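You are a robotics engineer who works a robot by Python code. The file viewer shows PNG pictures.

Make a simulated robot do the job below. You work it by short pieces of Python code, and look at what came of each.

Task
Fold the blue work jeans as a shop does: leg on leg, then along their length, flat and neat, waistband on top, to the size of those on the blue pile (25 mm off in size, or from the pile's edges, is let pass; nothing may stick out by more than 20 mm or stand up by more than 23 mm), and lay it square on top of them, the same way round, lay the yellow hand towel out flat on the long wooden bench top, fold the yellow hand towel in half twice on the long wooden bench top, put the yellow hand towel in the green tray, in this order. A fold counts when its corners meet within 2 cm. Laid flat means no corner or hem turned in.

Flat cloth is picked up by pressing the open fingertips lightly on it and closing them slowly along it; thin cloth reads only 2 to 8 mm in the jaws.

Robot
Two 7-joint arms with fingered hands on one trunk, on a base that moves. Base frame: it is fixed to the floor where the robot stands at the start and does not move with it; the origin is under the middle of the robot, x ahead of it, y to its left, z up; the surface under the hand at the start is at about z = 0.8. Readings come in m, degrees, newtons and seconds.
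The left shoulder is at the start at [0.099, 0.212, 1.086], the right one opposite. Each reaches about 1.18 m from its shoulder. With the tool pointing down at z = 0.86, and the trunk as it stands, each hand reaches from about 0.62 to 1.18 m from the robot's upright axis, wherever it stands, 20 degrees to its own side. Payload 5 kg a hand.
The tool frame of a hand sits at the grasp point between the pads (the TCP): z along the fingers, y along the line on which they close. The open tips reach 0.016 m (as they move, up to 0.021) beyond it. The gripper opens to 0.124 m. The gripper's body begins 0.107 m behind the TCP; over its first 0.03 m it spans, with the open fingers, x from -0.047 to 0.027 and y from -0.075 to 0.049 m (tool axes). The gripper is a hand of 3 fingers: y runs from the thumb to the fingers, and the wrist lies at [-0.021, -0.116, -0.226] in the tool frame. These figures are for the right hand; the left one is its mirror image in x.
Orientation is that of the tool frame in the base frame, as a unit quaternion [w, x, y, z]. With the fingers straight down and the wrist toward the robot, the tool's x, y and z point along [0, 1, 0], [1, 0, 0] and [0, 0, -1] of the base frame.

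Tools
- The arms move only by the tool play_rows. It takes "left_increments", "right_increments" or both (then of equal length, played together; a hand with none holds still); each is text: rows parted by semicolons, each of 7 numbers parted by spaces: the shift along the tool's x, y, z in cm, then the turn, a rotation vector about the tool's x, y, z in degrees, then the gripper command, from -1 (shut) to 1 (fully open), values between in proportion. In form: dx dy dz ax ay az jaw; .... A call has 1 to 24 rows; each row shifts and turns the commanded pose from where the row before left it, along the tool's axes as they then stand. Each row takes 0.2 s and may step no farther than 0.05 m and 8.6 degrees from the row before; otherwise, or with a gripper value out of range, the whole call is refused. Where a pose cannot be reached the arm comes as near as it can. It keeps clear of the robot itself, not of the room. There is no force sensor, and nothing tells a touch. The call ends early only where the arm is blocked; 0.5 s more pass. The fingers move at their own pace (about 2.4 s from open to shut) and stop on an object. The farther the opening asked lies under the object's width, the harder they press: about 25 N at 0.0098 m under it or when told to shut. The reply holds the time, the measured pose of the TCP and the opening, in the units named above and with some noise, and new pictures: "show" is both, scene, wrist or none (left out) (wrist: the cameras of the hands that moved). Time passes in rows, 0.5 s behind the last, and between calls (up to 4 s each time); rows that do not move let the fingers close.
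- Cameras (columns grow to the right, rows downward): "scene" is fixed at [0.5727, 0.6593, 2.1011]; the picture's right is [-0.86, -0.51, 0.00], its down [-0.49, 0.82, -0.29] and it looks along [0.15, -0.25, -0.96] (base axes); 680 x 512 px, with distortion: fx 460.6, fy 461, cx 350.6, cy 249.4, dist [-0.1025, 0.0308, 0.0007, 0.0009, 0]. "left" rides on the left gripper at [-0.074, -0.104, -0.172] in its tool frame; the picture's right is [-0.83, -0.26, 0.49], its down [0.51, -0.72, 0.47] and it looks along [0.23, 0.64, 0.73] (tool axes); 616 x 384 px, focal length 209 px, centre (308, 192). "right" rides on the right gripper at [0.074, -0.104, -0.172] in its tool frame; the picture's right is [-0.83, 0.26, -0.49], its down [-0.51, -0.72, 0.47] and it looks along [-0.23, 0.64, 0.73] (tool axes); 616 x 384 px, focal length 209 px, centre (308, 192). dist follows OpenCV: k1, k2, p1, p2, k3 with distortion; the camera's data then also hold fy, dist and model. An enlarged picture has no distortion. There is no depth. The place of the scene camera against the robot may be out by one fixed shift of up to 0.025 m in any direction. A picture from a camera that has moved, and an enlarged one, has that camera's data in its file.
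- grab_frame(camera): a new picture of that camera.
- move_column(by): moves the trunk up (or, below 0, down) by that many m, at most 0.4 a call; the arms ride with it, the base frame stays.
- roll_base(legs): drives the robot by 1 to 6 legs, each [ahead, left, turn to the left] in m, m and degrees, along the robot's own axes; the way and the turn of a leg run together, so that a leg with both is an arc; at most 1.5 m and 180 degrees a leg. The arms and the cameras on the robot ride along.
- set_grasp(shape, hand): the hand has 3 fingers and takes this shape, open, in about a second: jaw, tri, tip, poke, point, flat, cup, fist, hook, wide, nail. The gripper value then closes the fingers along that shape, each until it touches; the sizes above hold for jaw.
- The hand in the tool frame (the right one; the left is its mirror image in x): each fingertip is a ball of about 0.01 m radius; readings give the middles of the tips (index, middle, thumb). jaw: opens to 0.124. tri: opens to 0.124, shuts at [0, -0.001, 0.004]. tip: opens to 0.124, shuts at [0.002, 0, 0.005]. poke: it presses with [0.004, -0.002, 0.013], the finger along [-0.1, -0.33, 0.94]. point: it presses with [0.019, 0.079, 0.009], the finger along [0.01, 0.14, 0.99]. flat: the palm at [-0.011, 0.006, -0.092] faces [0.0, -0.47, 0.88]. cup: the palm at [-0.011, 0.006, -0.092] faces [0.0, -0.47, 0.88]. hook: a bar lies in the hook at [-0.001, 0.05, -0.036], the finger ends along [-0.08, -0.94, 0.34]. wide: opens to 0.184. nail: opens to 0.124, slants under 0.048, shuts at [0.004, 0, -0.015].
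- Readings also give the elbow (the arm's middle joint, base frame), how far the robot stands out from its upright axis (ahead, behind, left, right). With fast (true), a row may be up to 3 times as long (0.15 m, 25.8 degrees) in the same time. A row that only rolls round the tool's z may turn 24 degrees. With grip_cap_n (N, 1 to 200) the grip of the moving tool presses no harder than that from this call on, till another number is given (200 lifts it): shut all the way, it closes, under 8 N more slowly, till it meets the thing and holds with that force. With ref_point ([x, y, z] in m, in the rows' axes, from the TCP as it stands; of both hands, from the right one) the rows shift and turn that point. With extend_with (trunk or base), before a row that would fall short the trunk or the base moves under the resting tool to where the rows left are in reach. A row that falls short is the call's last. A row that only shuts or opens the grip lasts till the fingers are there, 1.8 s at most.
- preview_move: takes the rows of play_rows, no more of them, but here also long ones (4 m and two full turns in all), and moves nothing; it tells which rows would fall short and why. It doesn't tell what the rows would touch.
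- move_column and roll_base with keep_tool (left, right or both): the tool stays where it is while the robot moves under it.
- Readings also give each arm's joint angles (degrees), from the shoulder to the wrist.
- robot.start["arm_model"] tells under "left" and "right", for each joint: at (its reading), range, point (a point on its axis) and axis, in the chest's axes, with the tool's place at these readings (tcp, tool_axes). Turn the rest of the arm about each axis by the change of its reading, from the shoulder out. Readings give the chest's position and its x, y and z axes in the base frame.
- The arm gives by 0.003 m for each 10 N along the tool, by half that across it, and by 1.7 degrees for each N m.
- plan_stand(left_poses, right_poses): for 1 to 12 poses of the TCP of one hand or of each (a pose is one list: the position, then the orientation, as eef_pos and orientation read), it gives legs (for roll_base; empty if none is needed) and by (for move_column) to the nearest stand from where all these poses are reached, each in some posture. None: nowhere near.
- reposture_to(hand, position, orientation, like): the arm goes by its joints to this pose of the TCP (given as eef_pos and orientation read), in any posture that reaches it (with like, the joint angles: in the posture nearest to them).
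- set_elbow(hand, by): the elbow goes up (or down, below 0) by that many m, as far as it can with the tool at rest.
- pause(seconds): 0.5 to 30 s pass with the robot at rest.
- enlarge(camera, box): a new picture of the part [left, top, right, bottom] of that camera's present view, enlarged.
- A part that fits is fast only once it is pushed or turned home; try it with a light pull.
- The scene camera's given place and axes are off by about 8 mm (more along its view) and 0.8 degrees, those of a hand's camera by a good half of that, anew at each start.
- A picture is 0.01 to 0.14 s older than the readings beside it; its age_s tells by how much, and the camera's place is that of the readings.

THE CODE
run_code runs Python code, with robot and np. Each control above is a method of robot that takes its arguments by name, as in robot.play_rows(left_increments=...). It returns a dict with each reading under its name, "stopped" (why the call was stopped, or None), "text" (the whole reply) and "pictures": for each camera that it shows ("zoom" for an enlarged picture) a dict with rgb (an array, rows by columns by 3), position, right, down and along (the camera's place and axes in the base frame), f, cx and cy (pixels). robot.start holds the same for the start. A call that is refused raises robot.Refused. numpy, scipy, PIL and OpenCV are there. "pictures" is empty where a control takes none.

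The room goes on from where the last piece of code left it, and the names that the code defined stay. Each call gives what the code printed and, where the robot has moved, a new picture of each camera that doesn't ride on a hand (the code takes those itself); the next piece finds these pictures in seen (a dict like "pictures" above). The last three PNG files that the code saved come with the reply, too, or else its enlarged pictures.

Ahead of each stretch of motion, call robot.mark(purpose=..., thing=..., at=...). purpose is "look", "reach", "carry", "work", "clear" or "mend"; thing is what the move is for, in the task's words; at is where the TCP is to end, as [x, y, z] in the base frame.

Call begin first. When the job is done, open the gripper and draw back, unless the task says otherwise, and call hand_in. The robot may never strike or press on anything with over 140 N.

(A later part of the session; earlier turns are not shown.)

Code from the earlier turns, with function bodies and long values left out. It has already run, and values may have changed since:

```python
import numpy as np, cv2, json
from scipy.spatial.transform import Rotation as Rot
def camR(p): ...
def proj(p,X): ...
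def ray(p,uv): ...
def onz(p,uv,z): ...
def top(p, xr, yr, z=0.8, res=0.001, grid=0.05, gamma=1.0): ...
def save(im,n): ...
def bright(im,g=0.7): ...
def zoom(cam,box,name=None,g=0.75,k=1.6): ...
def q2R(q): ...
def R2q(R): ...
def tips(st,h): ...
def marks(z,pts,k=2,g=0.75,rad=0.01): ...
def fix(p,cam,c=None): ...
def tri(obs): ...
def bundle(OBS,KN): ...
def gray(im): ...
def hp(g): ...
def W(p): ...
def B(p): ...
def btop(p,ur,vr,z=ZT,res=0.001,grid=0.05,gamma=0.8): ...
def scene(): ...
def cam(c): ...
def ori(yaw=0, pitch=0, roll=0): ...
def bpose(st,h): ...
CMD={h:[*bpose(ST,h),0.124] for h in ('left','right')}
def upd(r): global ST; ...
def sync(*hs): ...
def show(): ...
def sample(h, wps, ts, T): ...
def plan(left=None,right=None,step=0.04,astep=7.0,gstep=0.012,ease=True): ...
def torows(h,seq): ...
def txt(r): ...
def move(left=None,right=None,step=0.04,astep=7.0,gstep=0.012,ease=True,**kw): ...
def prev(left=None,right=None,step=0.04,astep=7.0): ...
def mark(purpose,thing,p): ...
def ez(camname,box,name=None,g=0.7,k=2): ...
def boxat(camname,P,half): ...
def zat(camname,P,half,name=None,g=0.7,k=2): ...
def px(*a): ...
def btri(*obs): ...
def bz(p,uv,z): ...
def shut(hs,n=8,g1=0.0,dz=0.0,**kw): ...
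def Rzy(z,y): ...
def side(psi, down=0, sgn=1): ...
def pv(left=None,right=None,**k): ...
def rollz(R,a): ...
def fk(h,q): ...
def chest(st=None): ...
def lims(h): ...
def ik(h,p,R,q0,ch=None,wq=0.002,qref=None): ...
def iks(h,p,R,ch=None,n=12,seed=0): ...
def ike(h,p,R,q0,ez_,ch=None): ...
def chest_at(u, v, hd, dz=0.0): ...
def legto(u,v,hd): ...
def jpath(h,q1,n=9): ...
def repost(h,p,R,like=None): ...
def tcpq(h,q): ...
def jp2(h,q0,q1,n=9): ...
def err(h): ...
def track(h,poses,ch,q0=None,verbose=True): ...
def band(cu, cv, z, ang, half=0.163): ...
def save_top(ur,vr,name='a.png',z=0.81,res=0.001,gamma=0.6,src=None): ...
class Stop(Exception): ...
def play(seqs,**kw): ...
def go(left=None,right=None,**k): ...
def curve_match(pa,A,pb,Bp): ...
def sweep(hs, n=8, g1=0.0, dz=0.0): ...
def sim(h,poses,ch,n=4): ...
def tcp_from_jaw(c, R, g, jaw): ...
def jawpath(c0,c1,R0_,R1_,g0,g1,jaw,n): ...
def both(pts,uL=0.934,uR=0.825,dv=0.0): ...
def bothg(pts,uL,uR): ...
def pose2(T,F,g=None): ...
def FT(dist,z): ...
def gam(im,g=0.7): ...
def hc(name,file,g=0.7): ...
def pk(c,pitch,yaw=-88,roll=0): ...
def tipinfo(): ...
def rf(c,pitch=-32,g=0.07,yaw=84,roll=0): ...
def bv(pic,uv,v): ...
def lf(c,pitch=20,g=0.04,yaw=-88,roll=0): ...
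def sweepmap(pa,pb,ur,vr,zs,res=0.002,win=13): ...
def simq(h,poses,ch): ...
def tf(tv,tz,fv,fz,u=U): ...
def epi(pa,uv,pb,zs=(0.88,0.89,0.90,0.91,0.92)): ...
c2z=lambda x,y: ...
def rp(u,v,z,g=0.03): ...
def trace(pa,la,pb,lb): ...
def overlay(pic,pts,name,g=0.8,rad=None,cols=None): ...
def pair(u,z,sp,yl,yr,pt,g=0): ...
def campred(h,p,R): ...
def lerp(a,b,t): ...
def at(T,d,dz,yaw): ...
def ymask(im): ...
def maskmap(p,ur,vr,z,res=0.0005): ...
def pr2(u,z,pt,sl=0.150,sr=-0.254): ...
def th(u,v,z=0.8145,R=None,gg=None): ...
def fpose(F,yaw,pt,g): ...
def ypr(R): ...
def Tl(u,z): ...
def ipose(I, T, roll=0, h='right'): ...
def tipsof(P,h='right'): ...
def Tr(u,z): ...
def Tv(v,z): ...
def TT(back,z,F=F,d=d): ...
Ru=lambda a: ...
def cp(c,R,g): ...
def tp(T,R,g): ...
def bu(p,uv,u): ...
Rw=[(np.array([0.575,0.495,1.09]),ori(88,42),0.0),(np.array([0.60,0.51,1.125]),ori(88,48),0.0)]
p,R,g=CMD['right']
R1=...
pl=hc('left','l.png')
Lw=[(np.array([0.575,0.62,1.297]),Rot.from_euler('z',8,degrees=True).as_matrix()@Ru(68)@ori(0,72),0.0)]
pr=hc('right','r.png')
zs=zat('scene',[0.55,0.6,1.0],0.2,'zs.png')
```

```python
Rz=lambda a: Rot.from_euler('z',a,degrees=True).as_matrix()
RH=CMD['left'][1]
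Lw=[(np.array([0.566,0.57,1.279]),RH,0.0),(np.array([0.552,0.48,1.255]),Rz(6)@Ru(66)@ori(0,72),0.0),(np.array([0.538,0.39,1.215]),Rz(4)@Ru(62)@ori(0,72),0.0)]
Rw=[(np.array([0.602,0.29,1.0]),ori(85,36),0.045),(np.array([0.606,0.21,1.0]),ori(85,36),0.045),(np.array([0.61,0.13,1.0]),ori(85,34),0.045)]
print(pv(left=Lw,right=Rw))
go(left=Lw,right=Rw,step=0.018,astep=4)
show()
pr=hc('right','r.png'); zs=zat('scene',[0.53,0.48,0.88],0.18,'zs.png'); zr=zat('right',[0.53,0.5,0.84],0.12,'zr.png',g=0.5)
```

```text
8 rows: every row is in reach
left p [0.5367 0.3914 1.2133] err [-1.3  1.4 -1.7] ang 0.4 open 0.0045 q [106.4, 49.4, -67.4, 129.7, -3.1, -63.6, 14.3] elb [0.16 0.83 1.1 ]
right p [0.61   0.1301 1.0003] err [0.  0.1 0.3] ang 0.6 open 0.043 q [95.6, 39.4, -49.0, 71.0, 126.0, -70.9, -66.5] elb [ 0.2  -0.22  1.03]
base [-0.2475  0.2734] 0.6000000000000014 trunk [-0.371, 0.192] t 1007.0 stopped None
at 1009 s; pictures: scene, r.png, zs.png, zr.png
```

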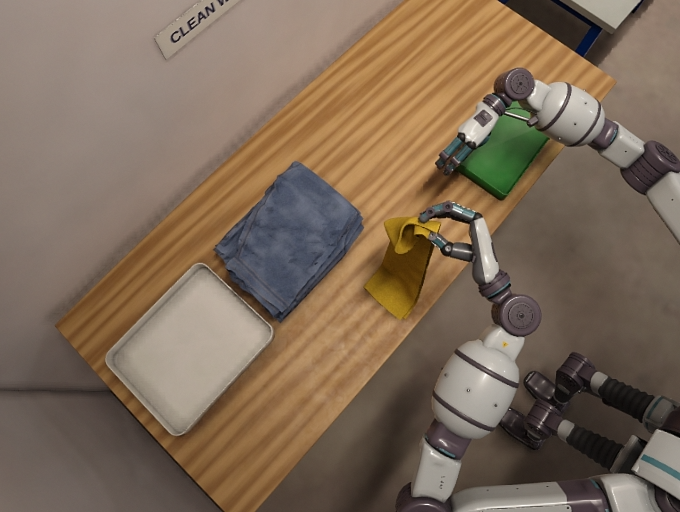

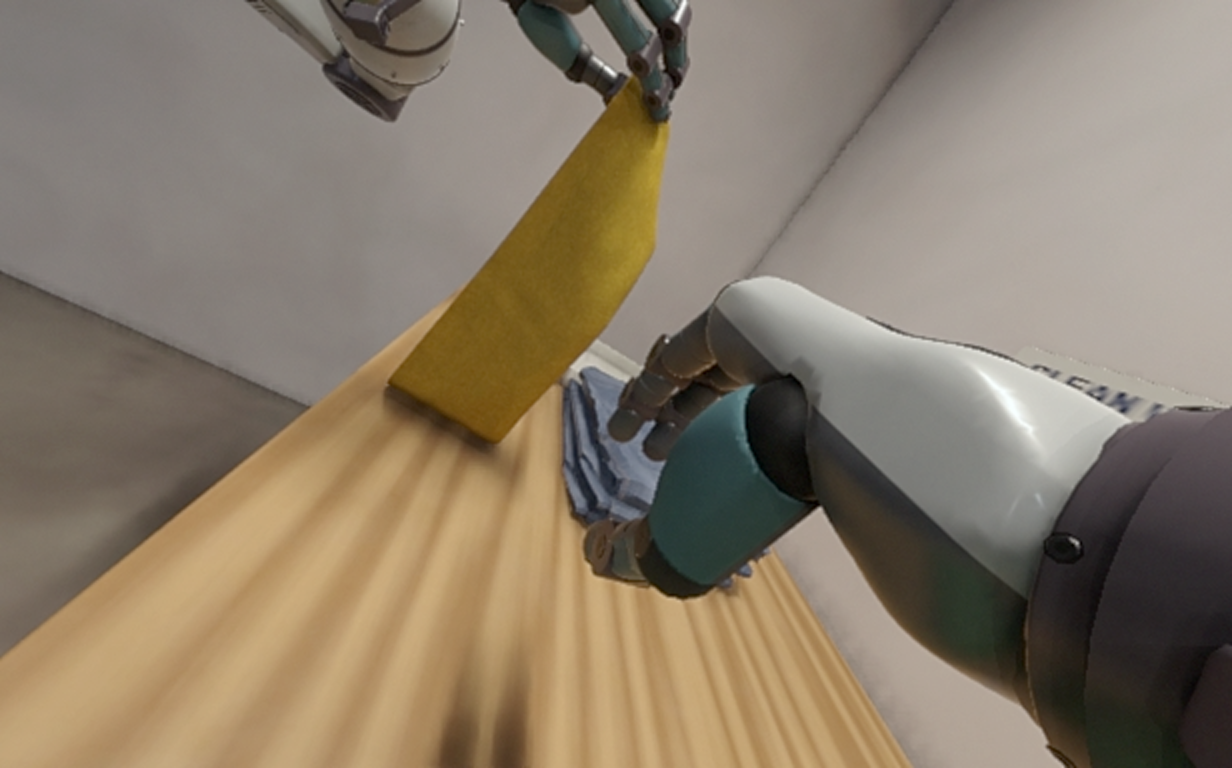

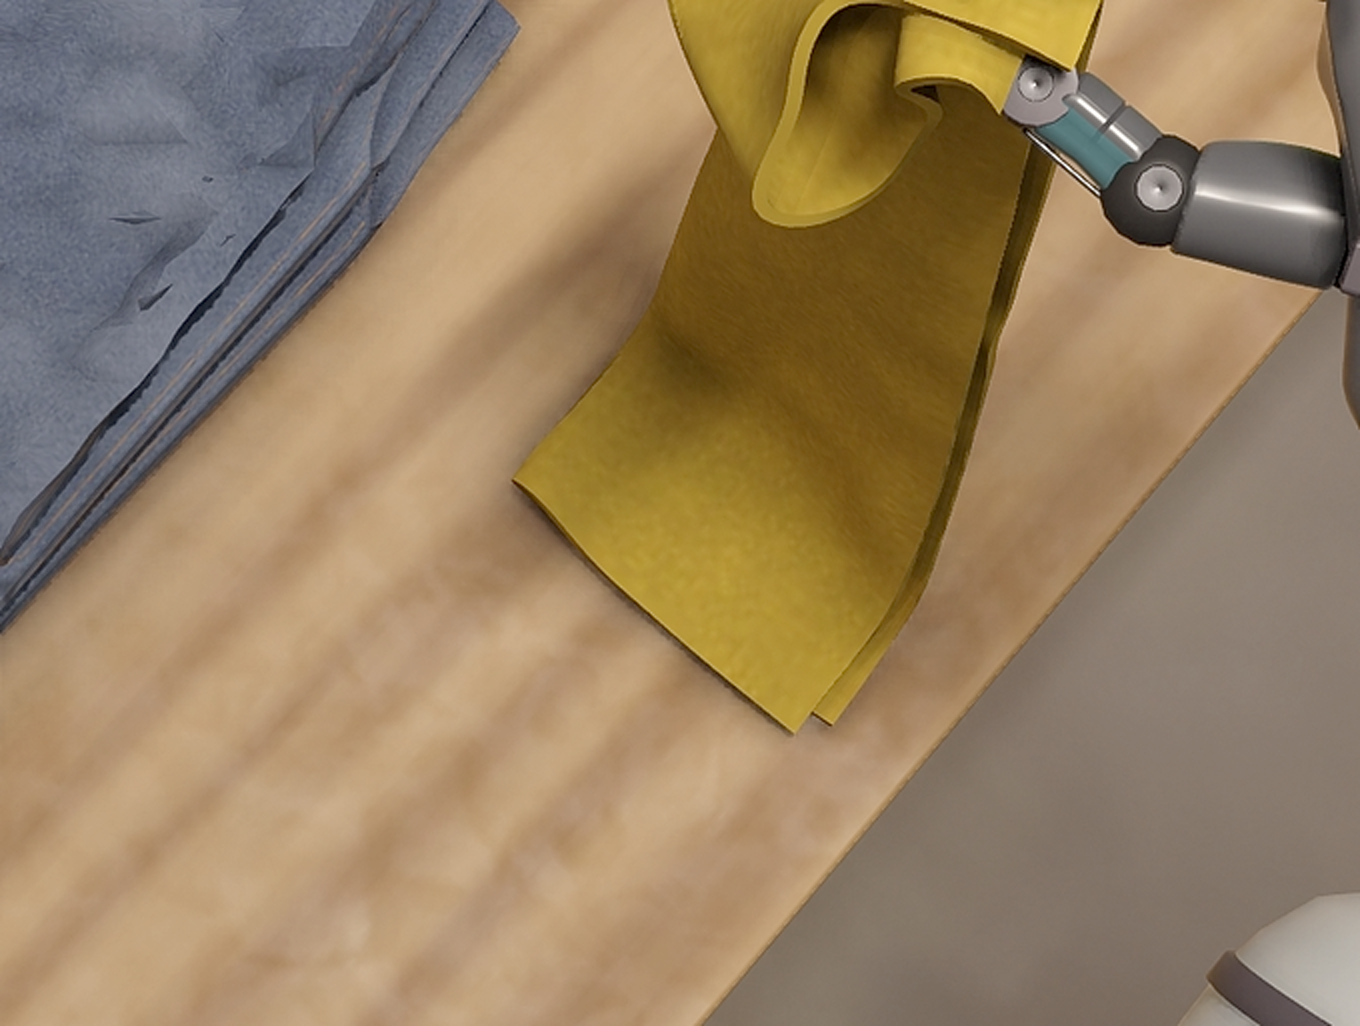

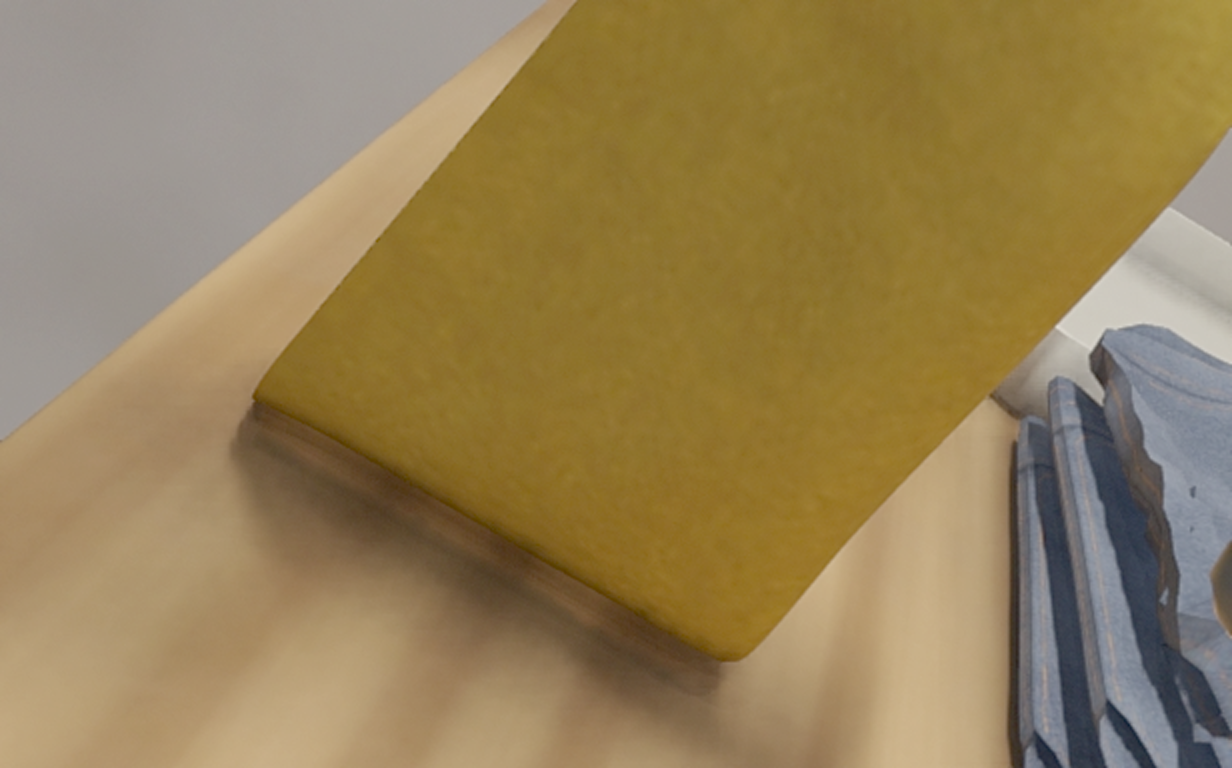

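```python
print('L2',bz(zs,(793,732),0.808),'L1',bz(zs,(833,722),0.8055),'far',bz(zs,(513,481),0.815),'far edge',bz(zs,(620,352),0.815))
print('bench edge',bz(zs,(700,1020),0.801),bz(zs,(1310,298),0.801))
zs3=zat('scene',[0.585,0.53,0.81],0.04,'zs3.png',g=0.5)
```

```text
L2 [0.4513 0.4994 0.808 ] L1 [0.4426 0.4862 0.8055] far [0.5894 0.4985 0.815 ] far edge [0.5921 0.4342 0.815 ]
bench edge [0.4097 0.6002 0.801 ] [0.4101 0.2377 0.801 ]
at 1009 s; pictures: zs3.png
```

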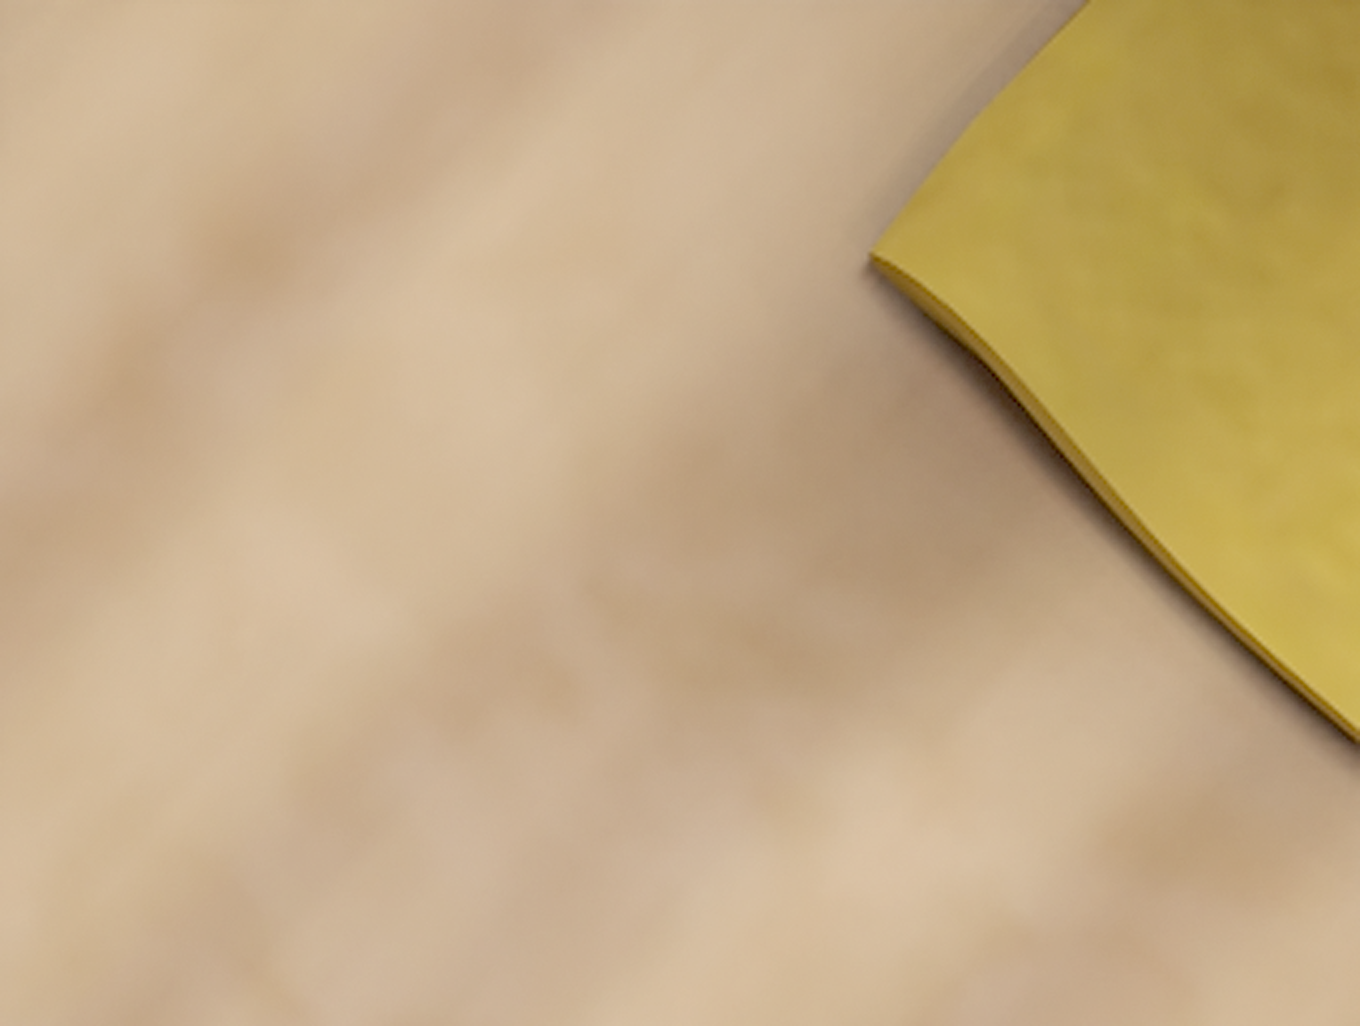

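```python
Lw=[(np.array([0.537,0.385,1.228]),Rz(-4)@Ru(98)@ori(0,80),0.0),(np.array([0.535,0.372,1.238]),Rz(-14)@Ru(135)@ori(0,88),0.0)]
print(pv(left=Lw)); print(simq('left',[(p,R) for p,R,g in Lw],chest())[0])
go(left=Lw,step=0.01,astep=6)
show()
zs=zat('scene',[0.53,0.46,0.88],0.18,'zs.png'); pr=hc('right','r.png')
```

```text
13 rows: every row is in reach
   l [0.54 0.38 1.23] [132.  58. -90. 127.  19. -39. -17.] e 0.000 m 16 elb [0.11 0.87 1.23] wr [0.3  0.47 1.26]
   l [0.54 0.37 1.24] [130.  56. -80. 121.  69. -44. -92.] e 0.000 m 23 elb [0.12 0.86 1.23] wr [0.33 0.49 1.33]

left p [0.535  0.372  1.2379] err [-0.   0.  -0.1] ang 0.3 open 0.0039 q [151.6, 55.9, -105.6, 120.8, 69.8, -31.6, -85.3] elb [0.09 0.86 1.32]
right p [0.6098 0.1316 1.0009] err [-0.2  1.6  0.9] ang 0.3 open 0.043 q [95.6, 39.5, -49.0, 71.1, 126.0, -70.9, -66.4] elb [ 0.2  -0.22  1.03]
base [-0.2474  0.2734] 0.6000000000000014 trunk [-0.371, 0.192] t 1012.1 stopped None
at 1012 s; pictures: scene, zs.png, r.png
```

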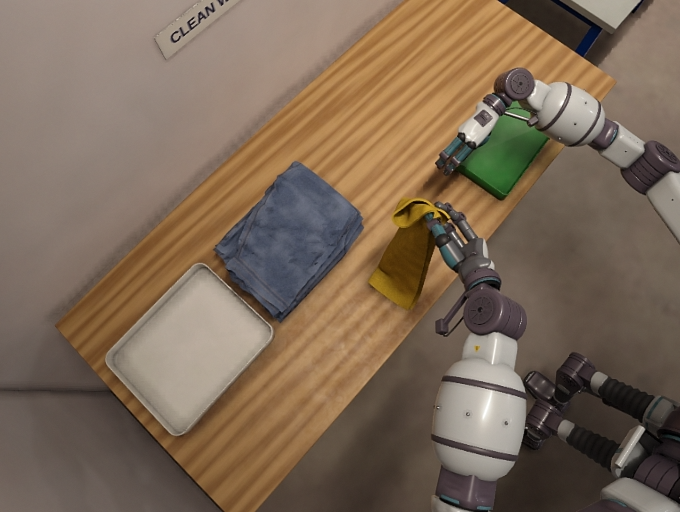

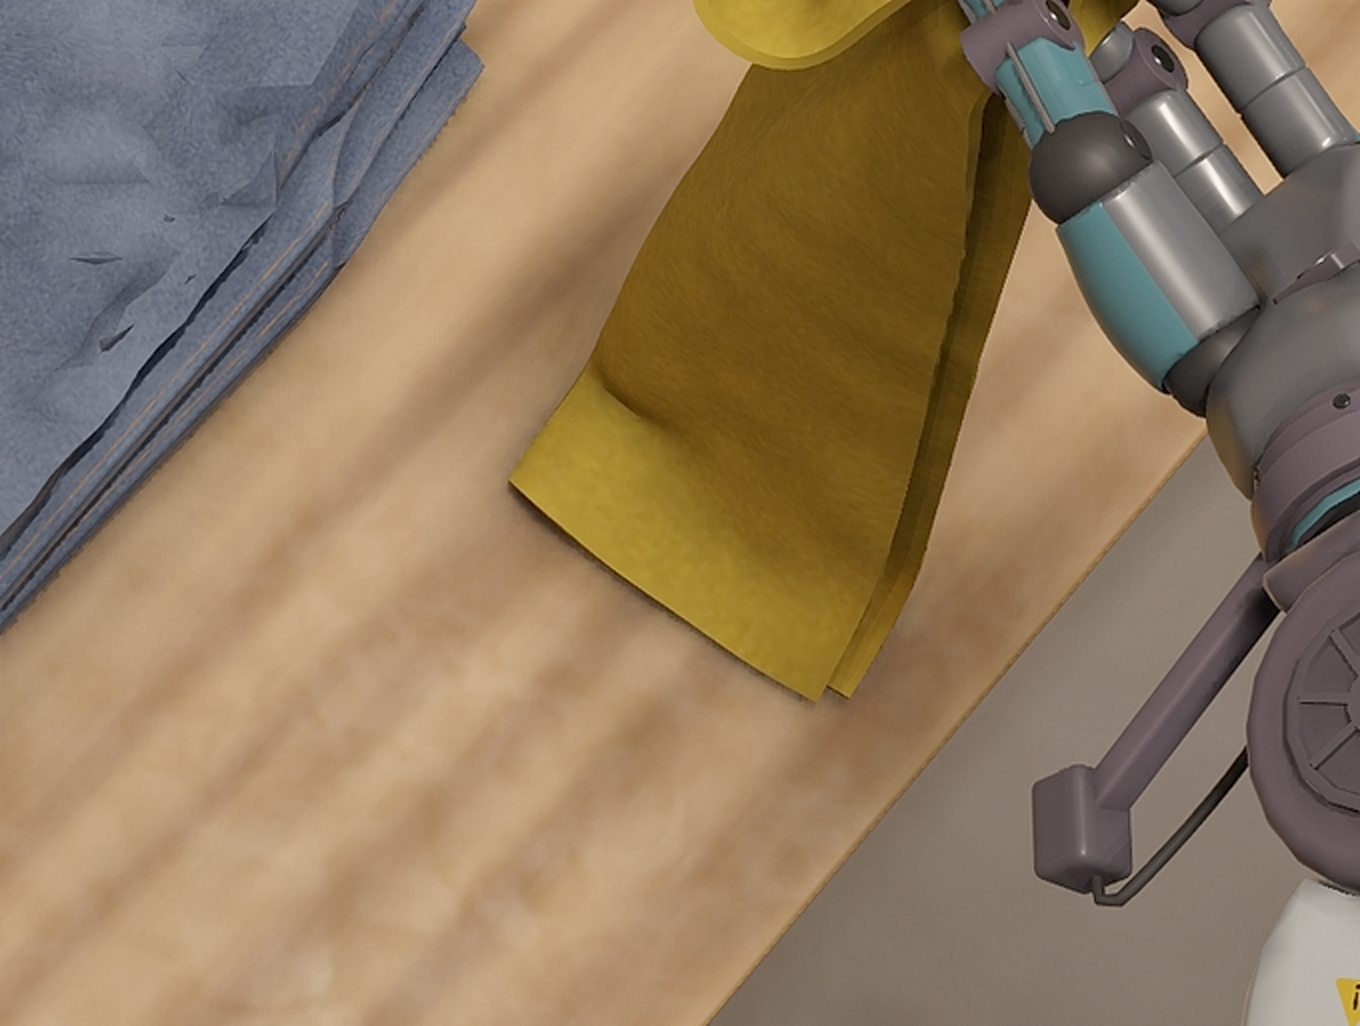

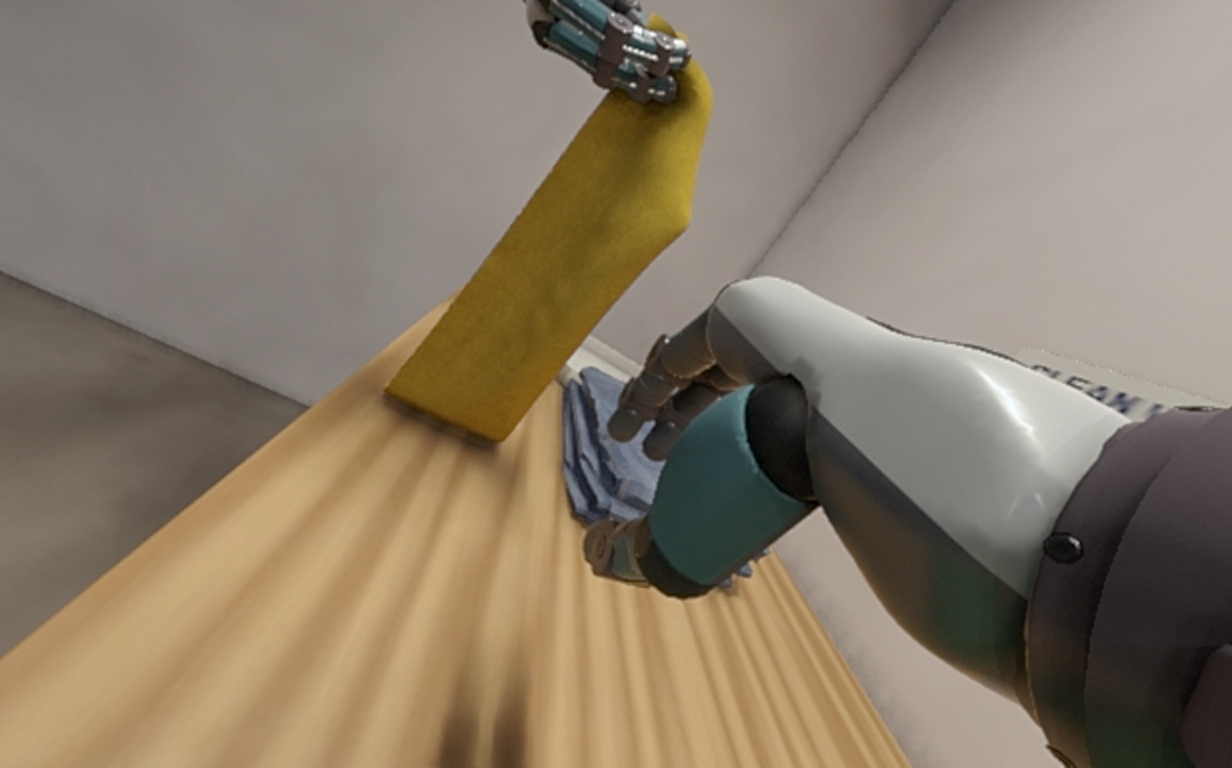

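```python
zs3=zat('scene',[0.455,0.46,0.81],0.04,'zs3.png',g=0.5)
a,b=bz(zs,(817,700),0.808),bz(zs,(850,695),0.8055); print('L2',a,'L1',b,(a-b)*1000,'far',bz(zs,(510,484),0.812))
zs4=zat('scene',[0.535,0.372,1.235],0.06,'zs4.png',g=0.5)
```

```text
L2 [0.4535 0.4638 0.808 ] L1 [0.4456 0.4537 0.8055] [ 7.8494 10.0673  2.5   ] far [0.5905 0.4786 0.812 ]
at 1012 s; pictures: zs3.png, zs4.png
```

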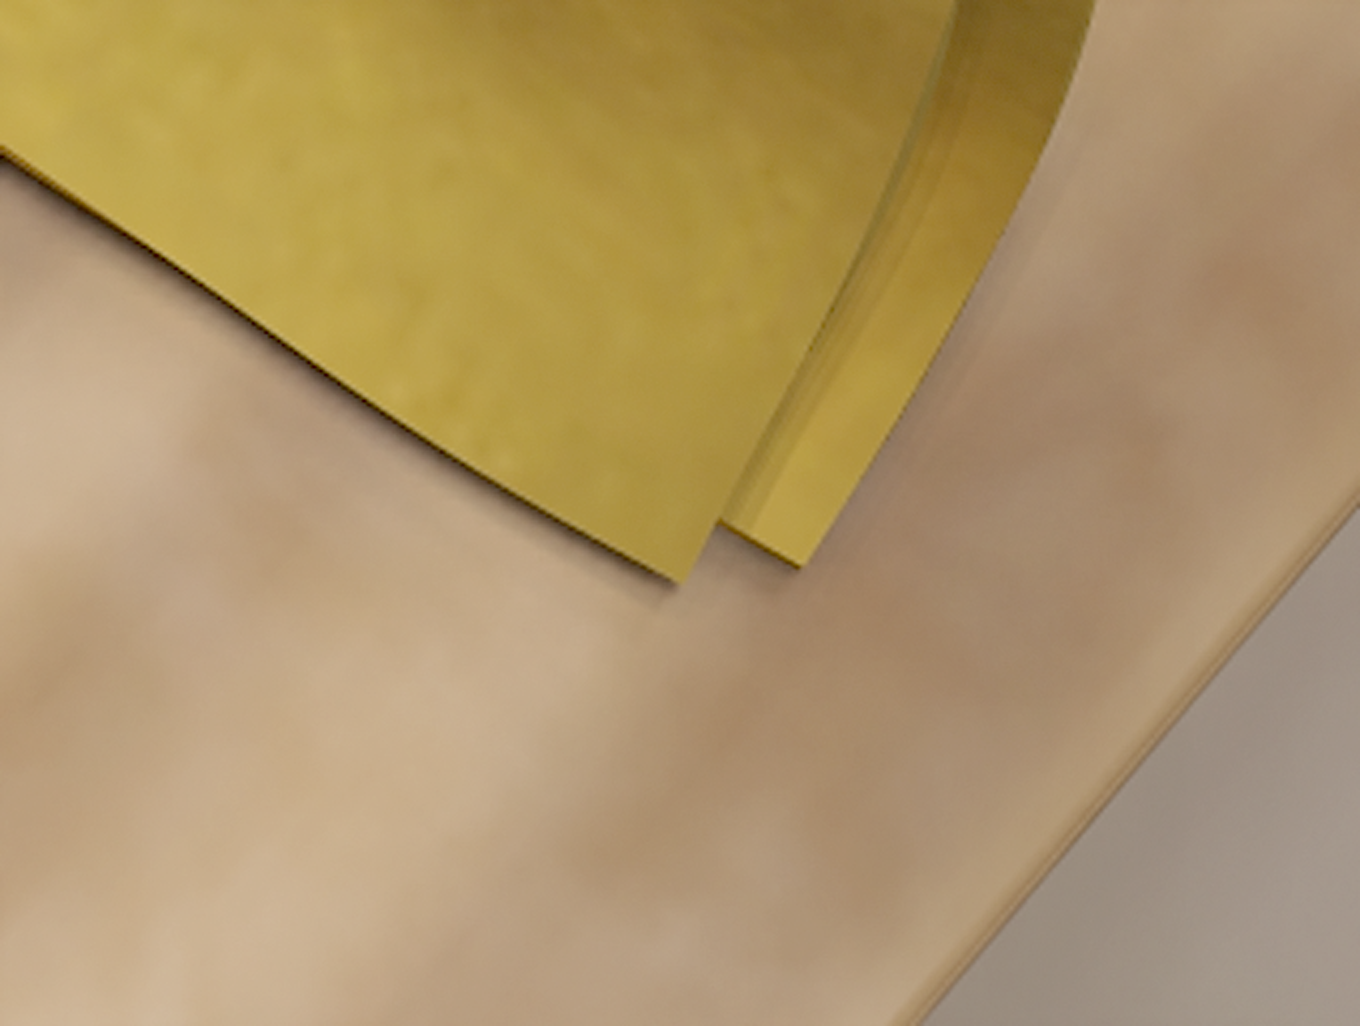

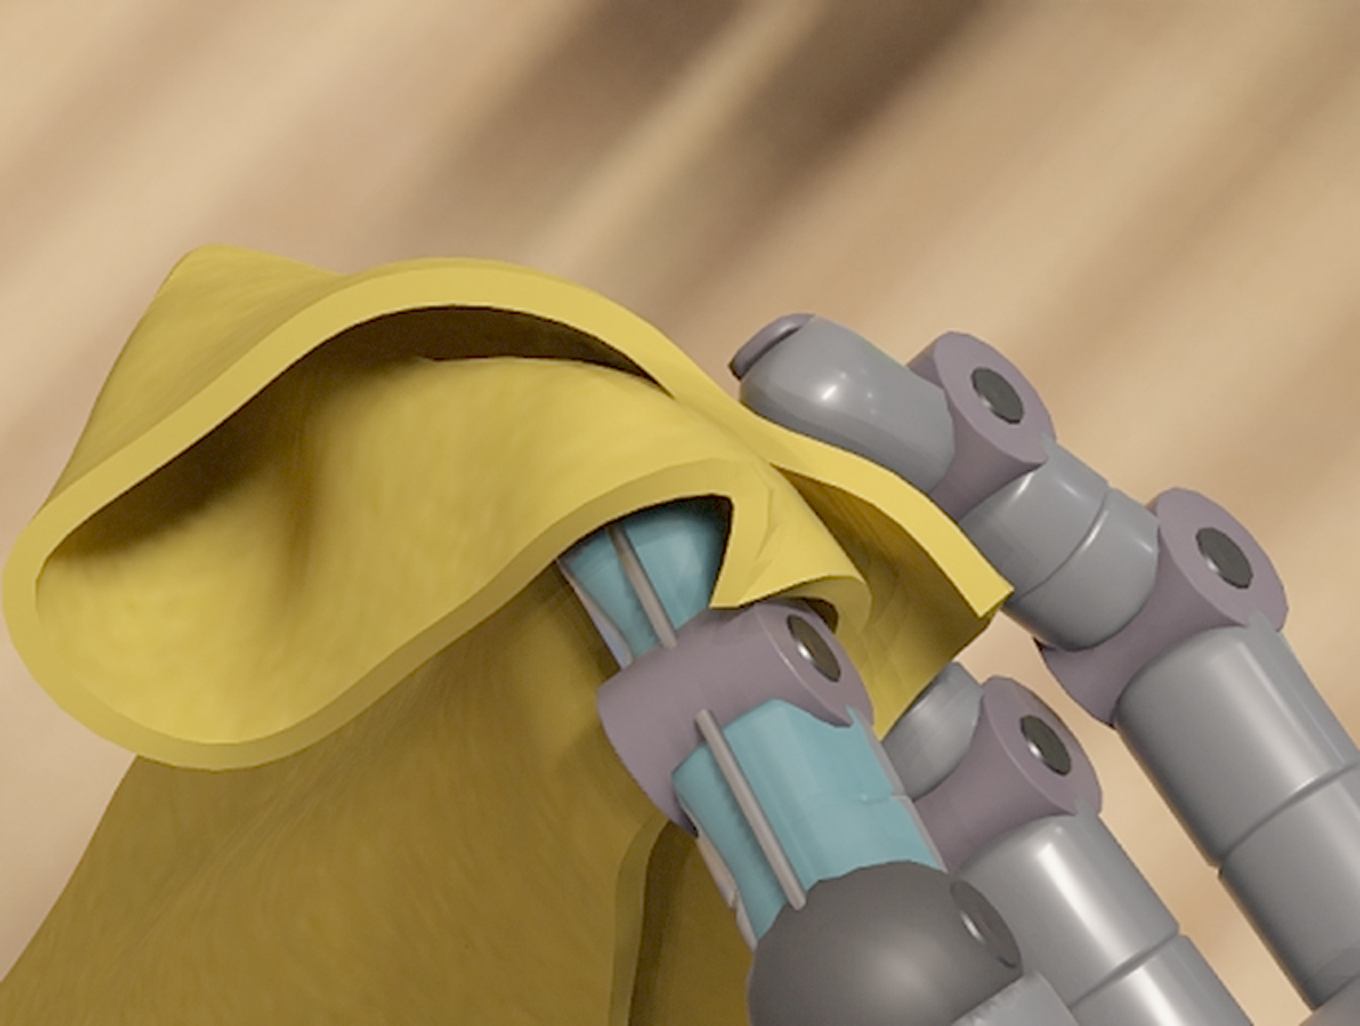

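```python
RH=CMD['left'][1]
Lw=[(np.array([0.528,0.32,1.19]),RH,0.0),(np.array([0.517,0.25,1.11]),Rz(-14)@Ru(130)@ori(0,86),0.0)]
Rw=[(np.array([0.615,0.07,1.0]),ori(85,33),0.045),(np.array([0.62,0.0,1.0]),ori(82,32),0.045)]
print(pv(left=Lw,right=Rw))
go(left=Lw,right=Rw,step=0.018,astep=4)
show()
zs=zat('scene',[0.53,0.36,0.86],0.18,'zs.png'); pr=hc('right','r.png'); zs3=zat('scene',[0.455,0.44,0.81],0.04,'zs3.png',g=0.5)
```

```text
6 rows: every row is in reach
left p [0.5155 0.2499 1.1106] err [-1.5 -0.1  0.6] ang 0.1 open 0.0039 q [128.8, 44.3, -96.9, 125.4, 29.6, -41.6, -52.5] elb [0.19 0.79 1.22]
right p [0.6207 0.0018 1.0011] err [0.7 1.8 1.1] ang 0.4 open 0.043 q [96.5, 44.3, -46.9, 62.5, 127.4, -79.3, -71.5] elb [ 0.17 -0.25  1.05]
base [-0.2475  0.2734] 0.6000000000000014 trunk [-0.371, 0.192] t 1015.0 stopped None
at 1016 s; pictures: scene, zs.png, r.png, zs3.png
```

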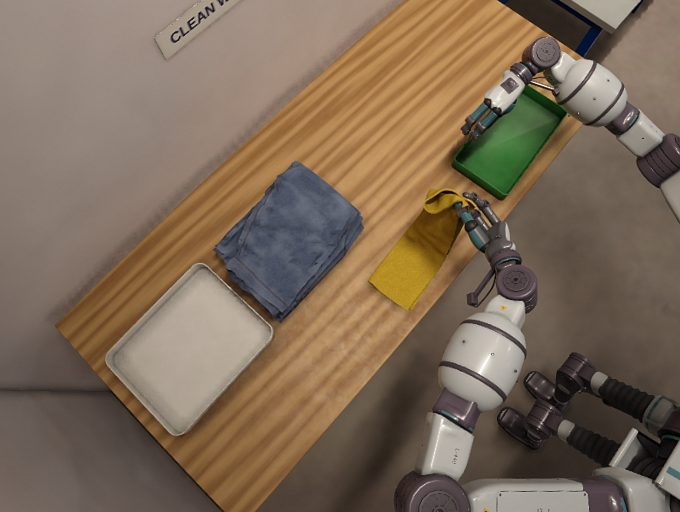

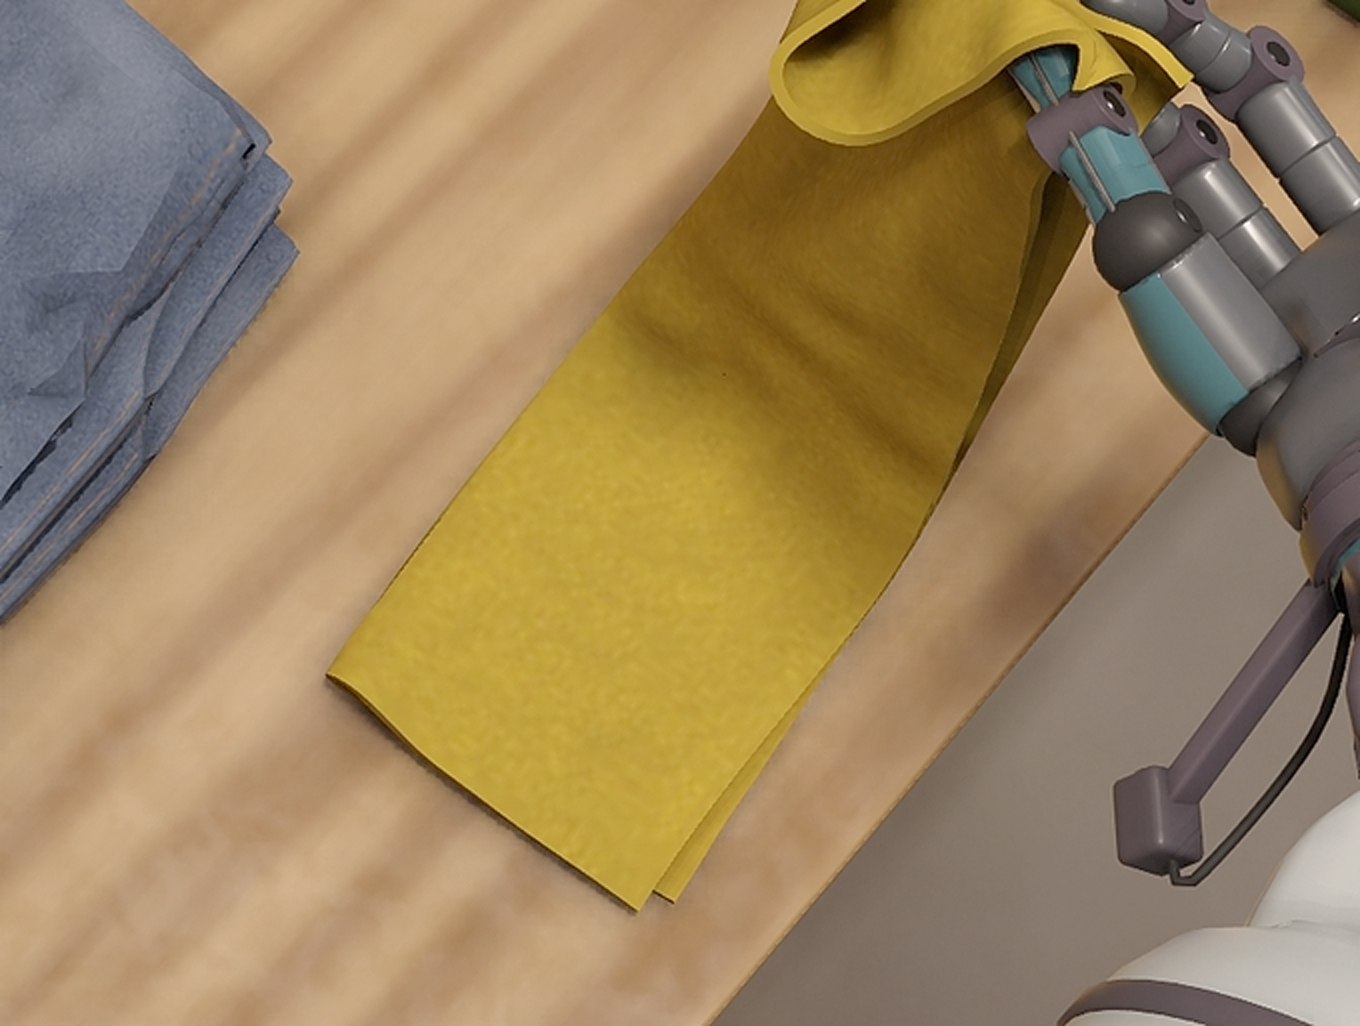

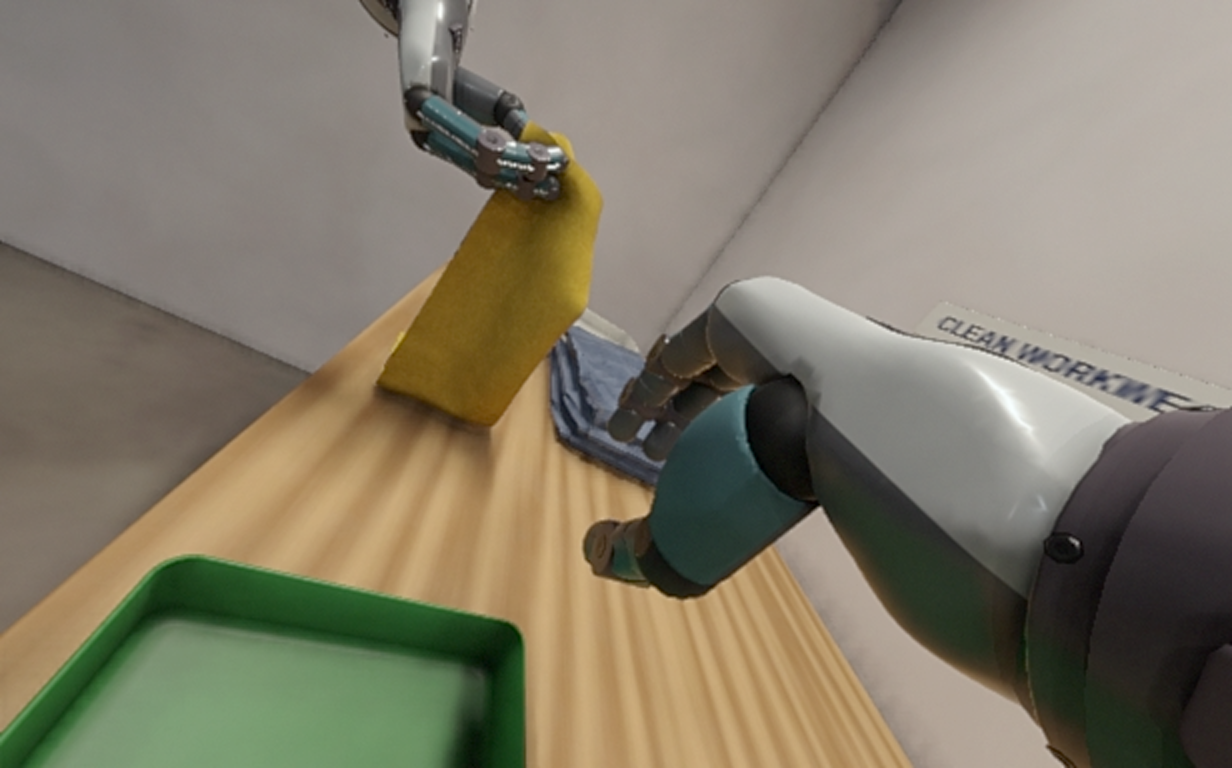

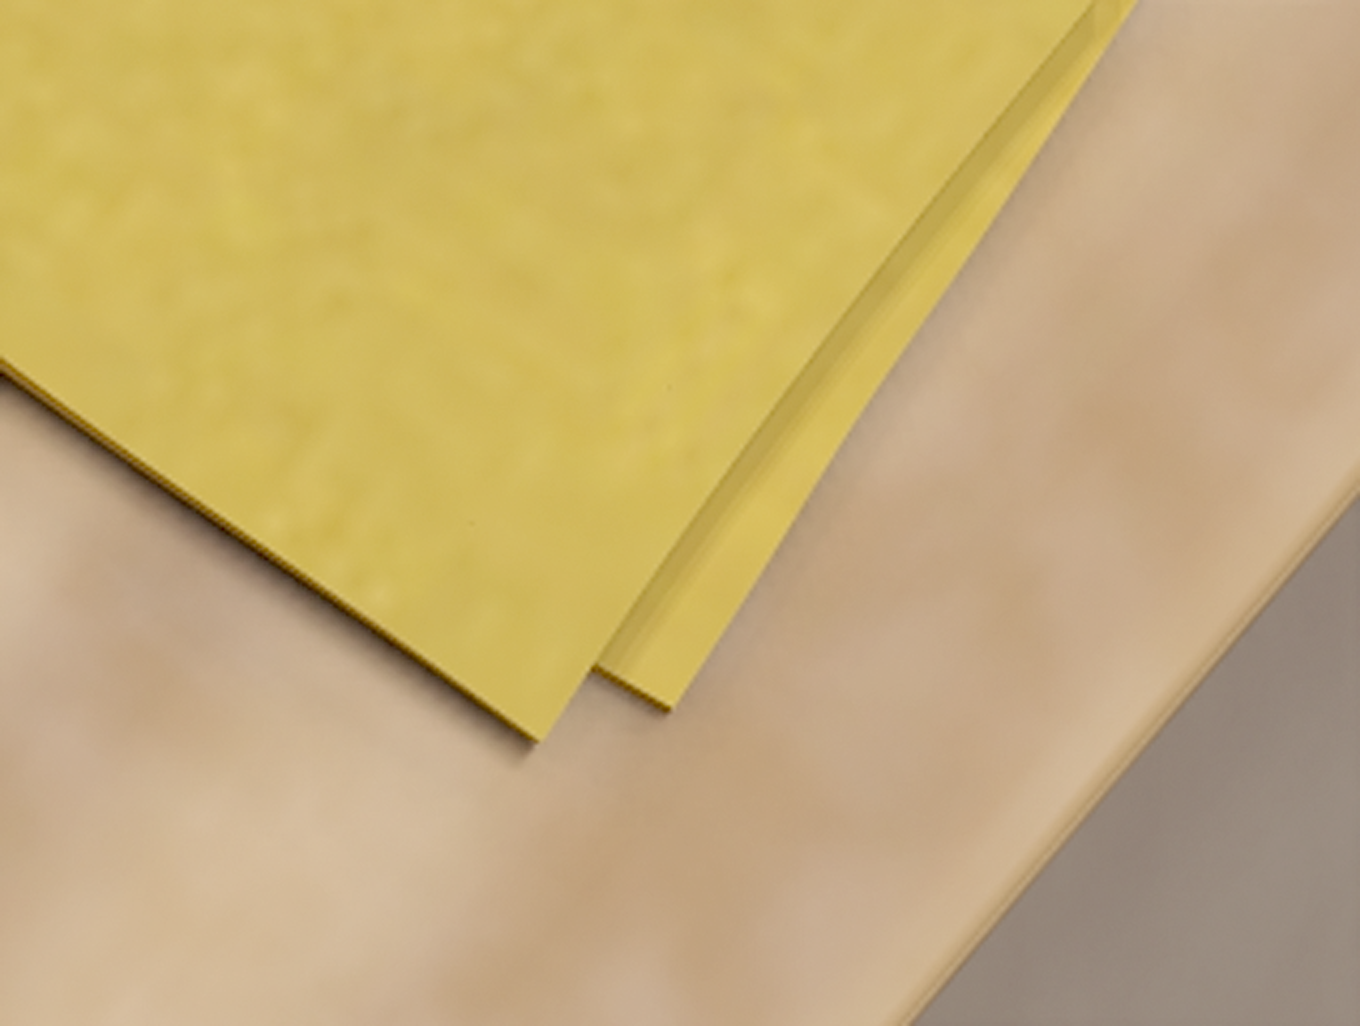

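```python
a,b=bz(zs3,(540,740),0.809),bz(zs3,(672,708),0.8055); print('L2',a,'L1',b,(a-b)*1000,'far',bz(zs,(326,676),0.812))
Lw=[(np.array([0.516,0.195,1.045]),Rz(-8)@Ru(98)@ori(0,80),0.0),(np.array([0.514,0.215,1.012]),Rz(0)@Ru(66)@ori(0,76),0.0),(np.array([0.518,0.30,0.992]),Rz(4)@Ru(40)@ori(0,74),0.0),(np.array([0.522,0.375,0.945]),Rz(6)@Ru(18)@ori(0,72),0.0)]
print(pv(left=Lw)); print(simq('left',[(p,R) for p,R,g in Lw],chest())[0])
go(left=Lw,step=0.018,astep=6)
show()
zs=zat('scene',[0.53,0.35,0.85],0.17,'zs.png'); pr=hc('right','r.png'); pl=hc('left','l.png')
```

```text
L2 [0.4529 0.4665 0.809 ] L1 [0.4453 0.4547 0.8055] [ 7.6245 11.8468  3.5   ] far [0.5919 0.4767 0.812 ]
18 rows: every row is in reach
   l [0.52 0.2  1.04] [ 130.   32. -114.  123.  -14.  -56.   15.] e 0.000 m 20 elb [0.25 0.71 1.23] wr [0.29 0.3  1.08]
   l [0.51 0.22 1.01] [ 130.   24. -123.  122.  -24.  -82.   54.] e 0.000 m 22 elb [0.28 0.66 1.23] wr [0.27 0.28 1.01]
   l [0.52 0.3  0.99] [ 131.   28. -131.  122.  -29.  -95.   83.] e 0.000 m 15 elb [0.26 0.69 1.23] wr [0.27 0.33 0.97]
   l [0.52 0.38 0.94] [ 132.   28. -141.  120.  -28. -106.  113.] e 0.000 m 5 elb [0.26 0.69 1.23] wr [0.27 0.38 0.91]

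left p [0.5216 0.3755 0.9444] err [-0.4  0.5 -0.6] ang 0.2 open 0.0024 q [53.9, 33.2, -46.1, 120.4, -58.2, -53.2, 61.8] elb [0.01 0.73 0.8 ]
right p [0.6209 0.0017 1.0009] err [0.9 1.7 0.9] ang 0.4 open 0.043 q [96.7, 44.4, -46.9, 62.6, 127.3, -79.3, -71.4] elb [ 0.18 -0.25  1.05]
base [-0.2475  0.2734] 0.6000000000000014 trunk [-0.371, 0.192] t 1021.0 stopped None
at 1022 s; pictures: scene, zs.png, r.png, l.png
```

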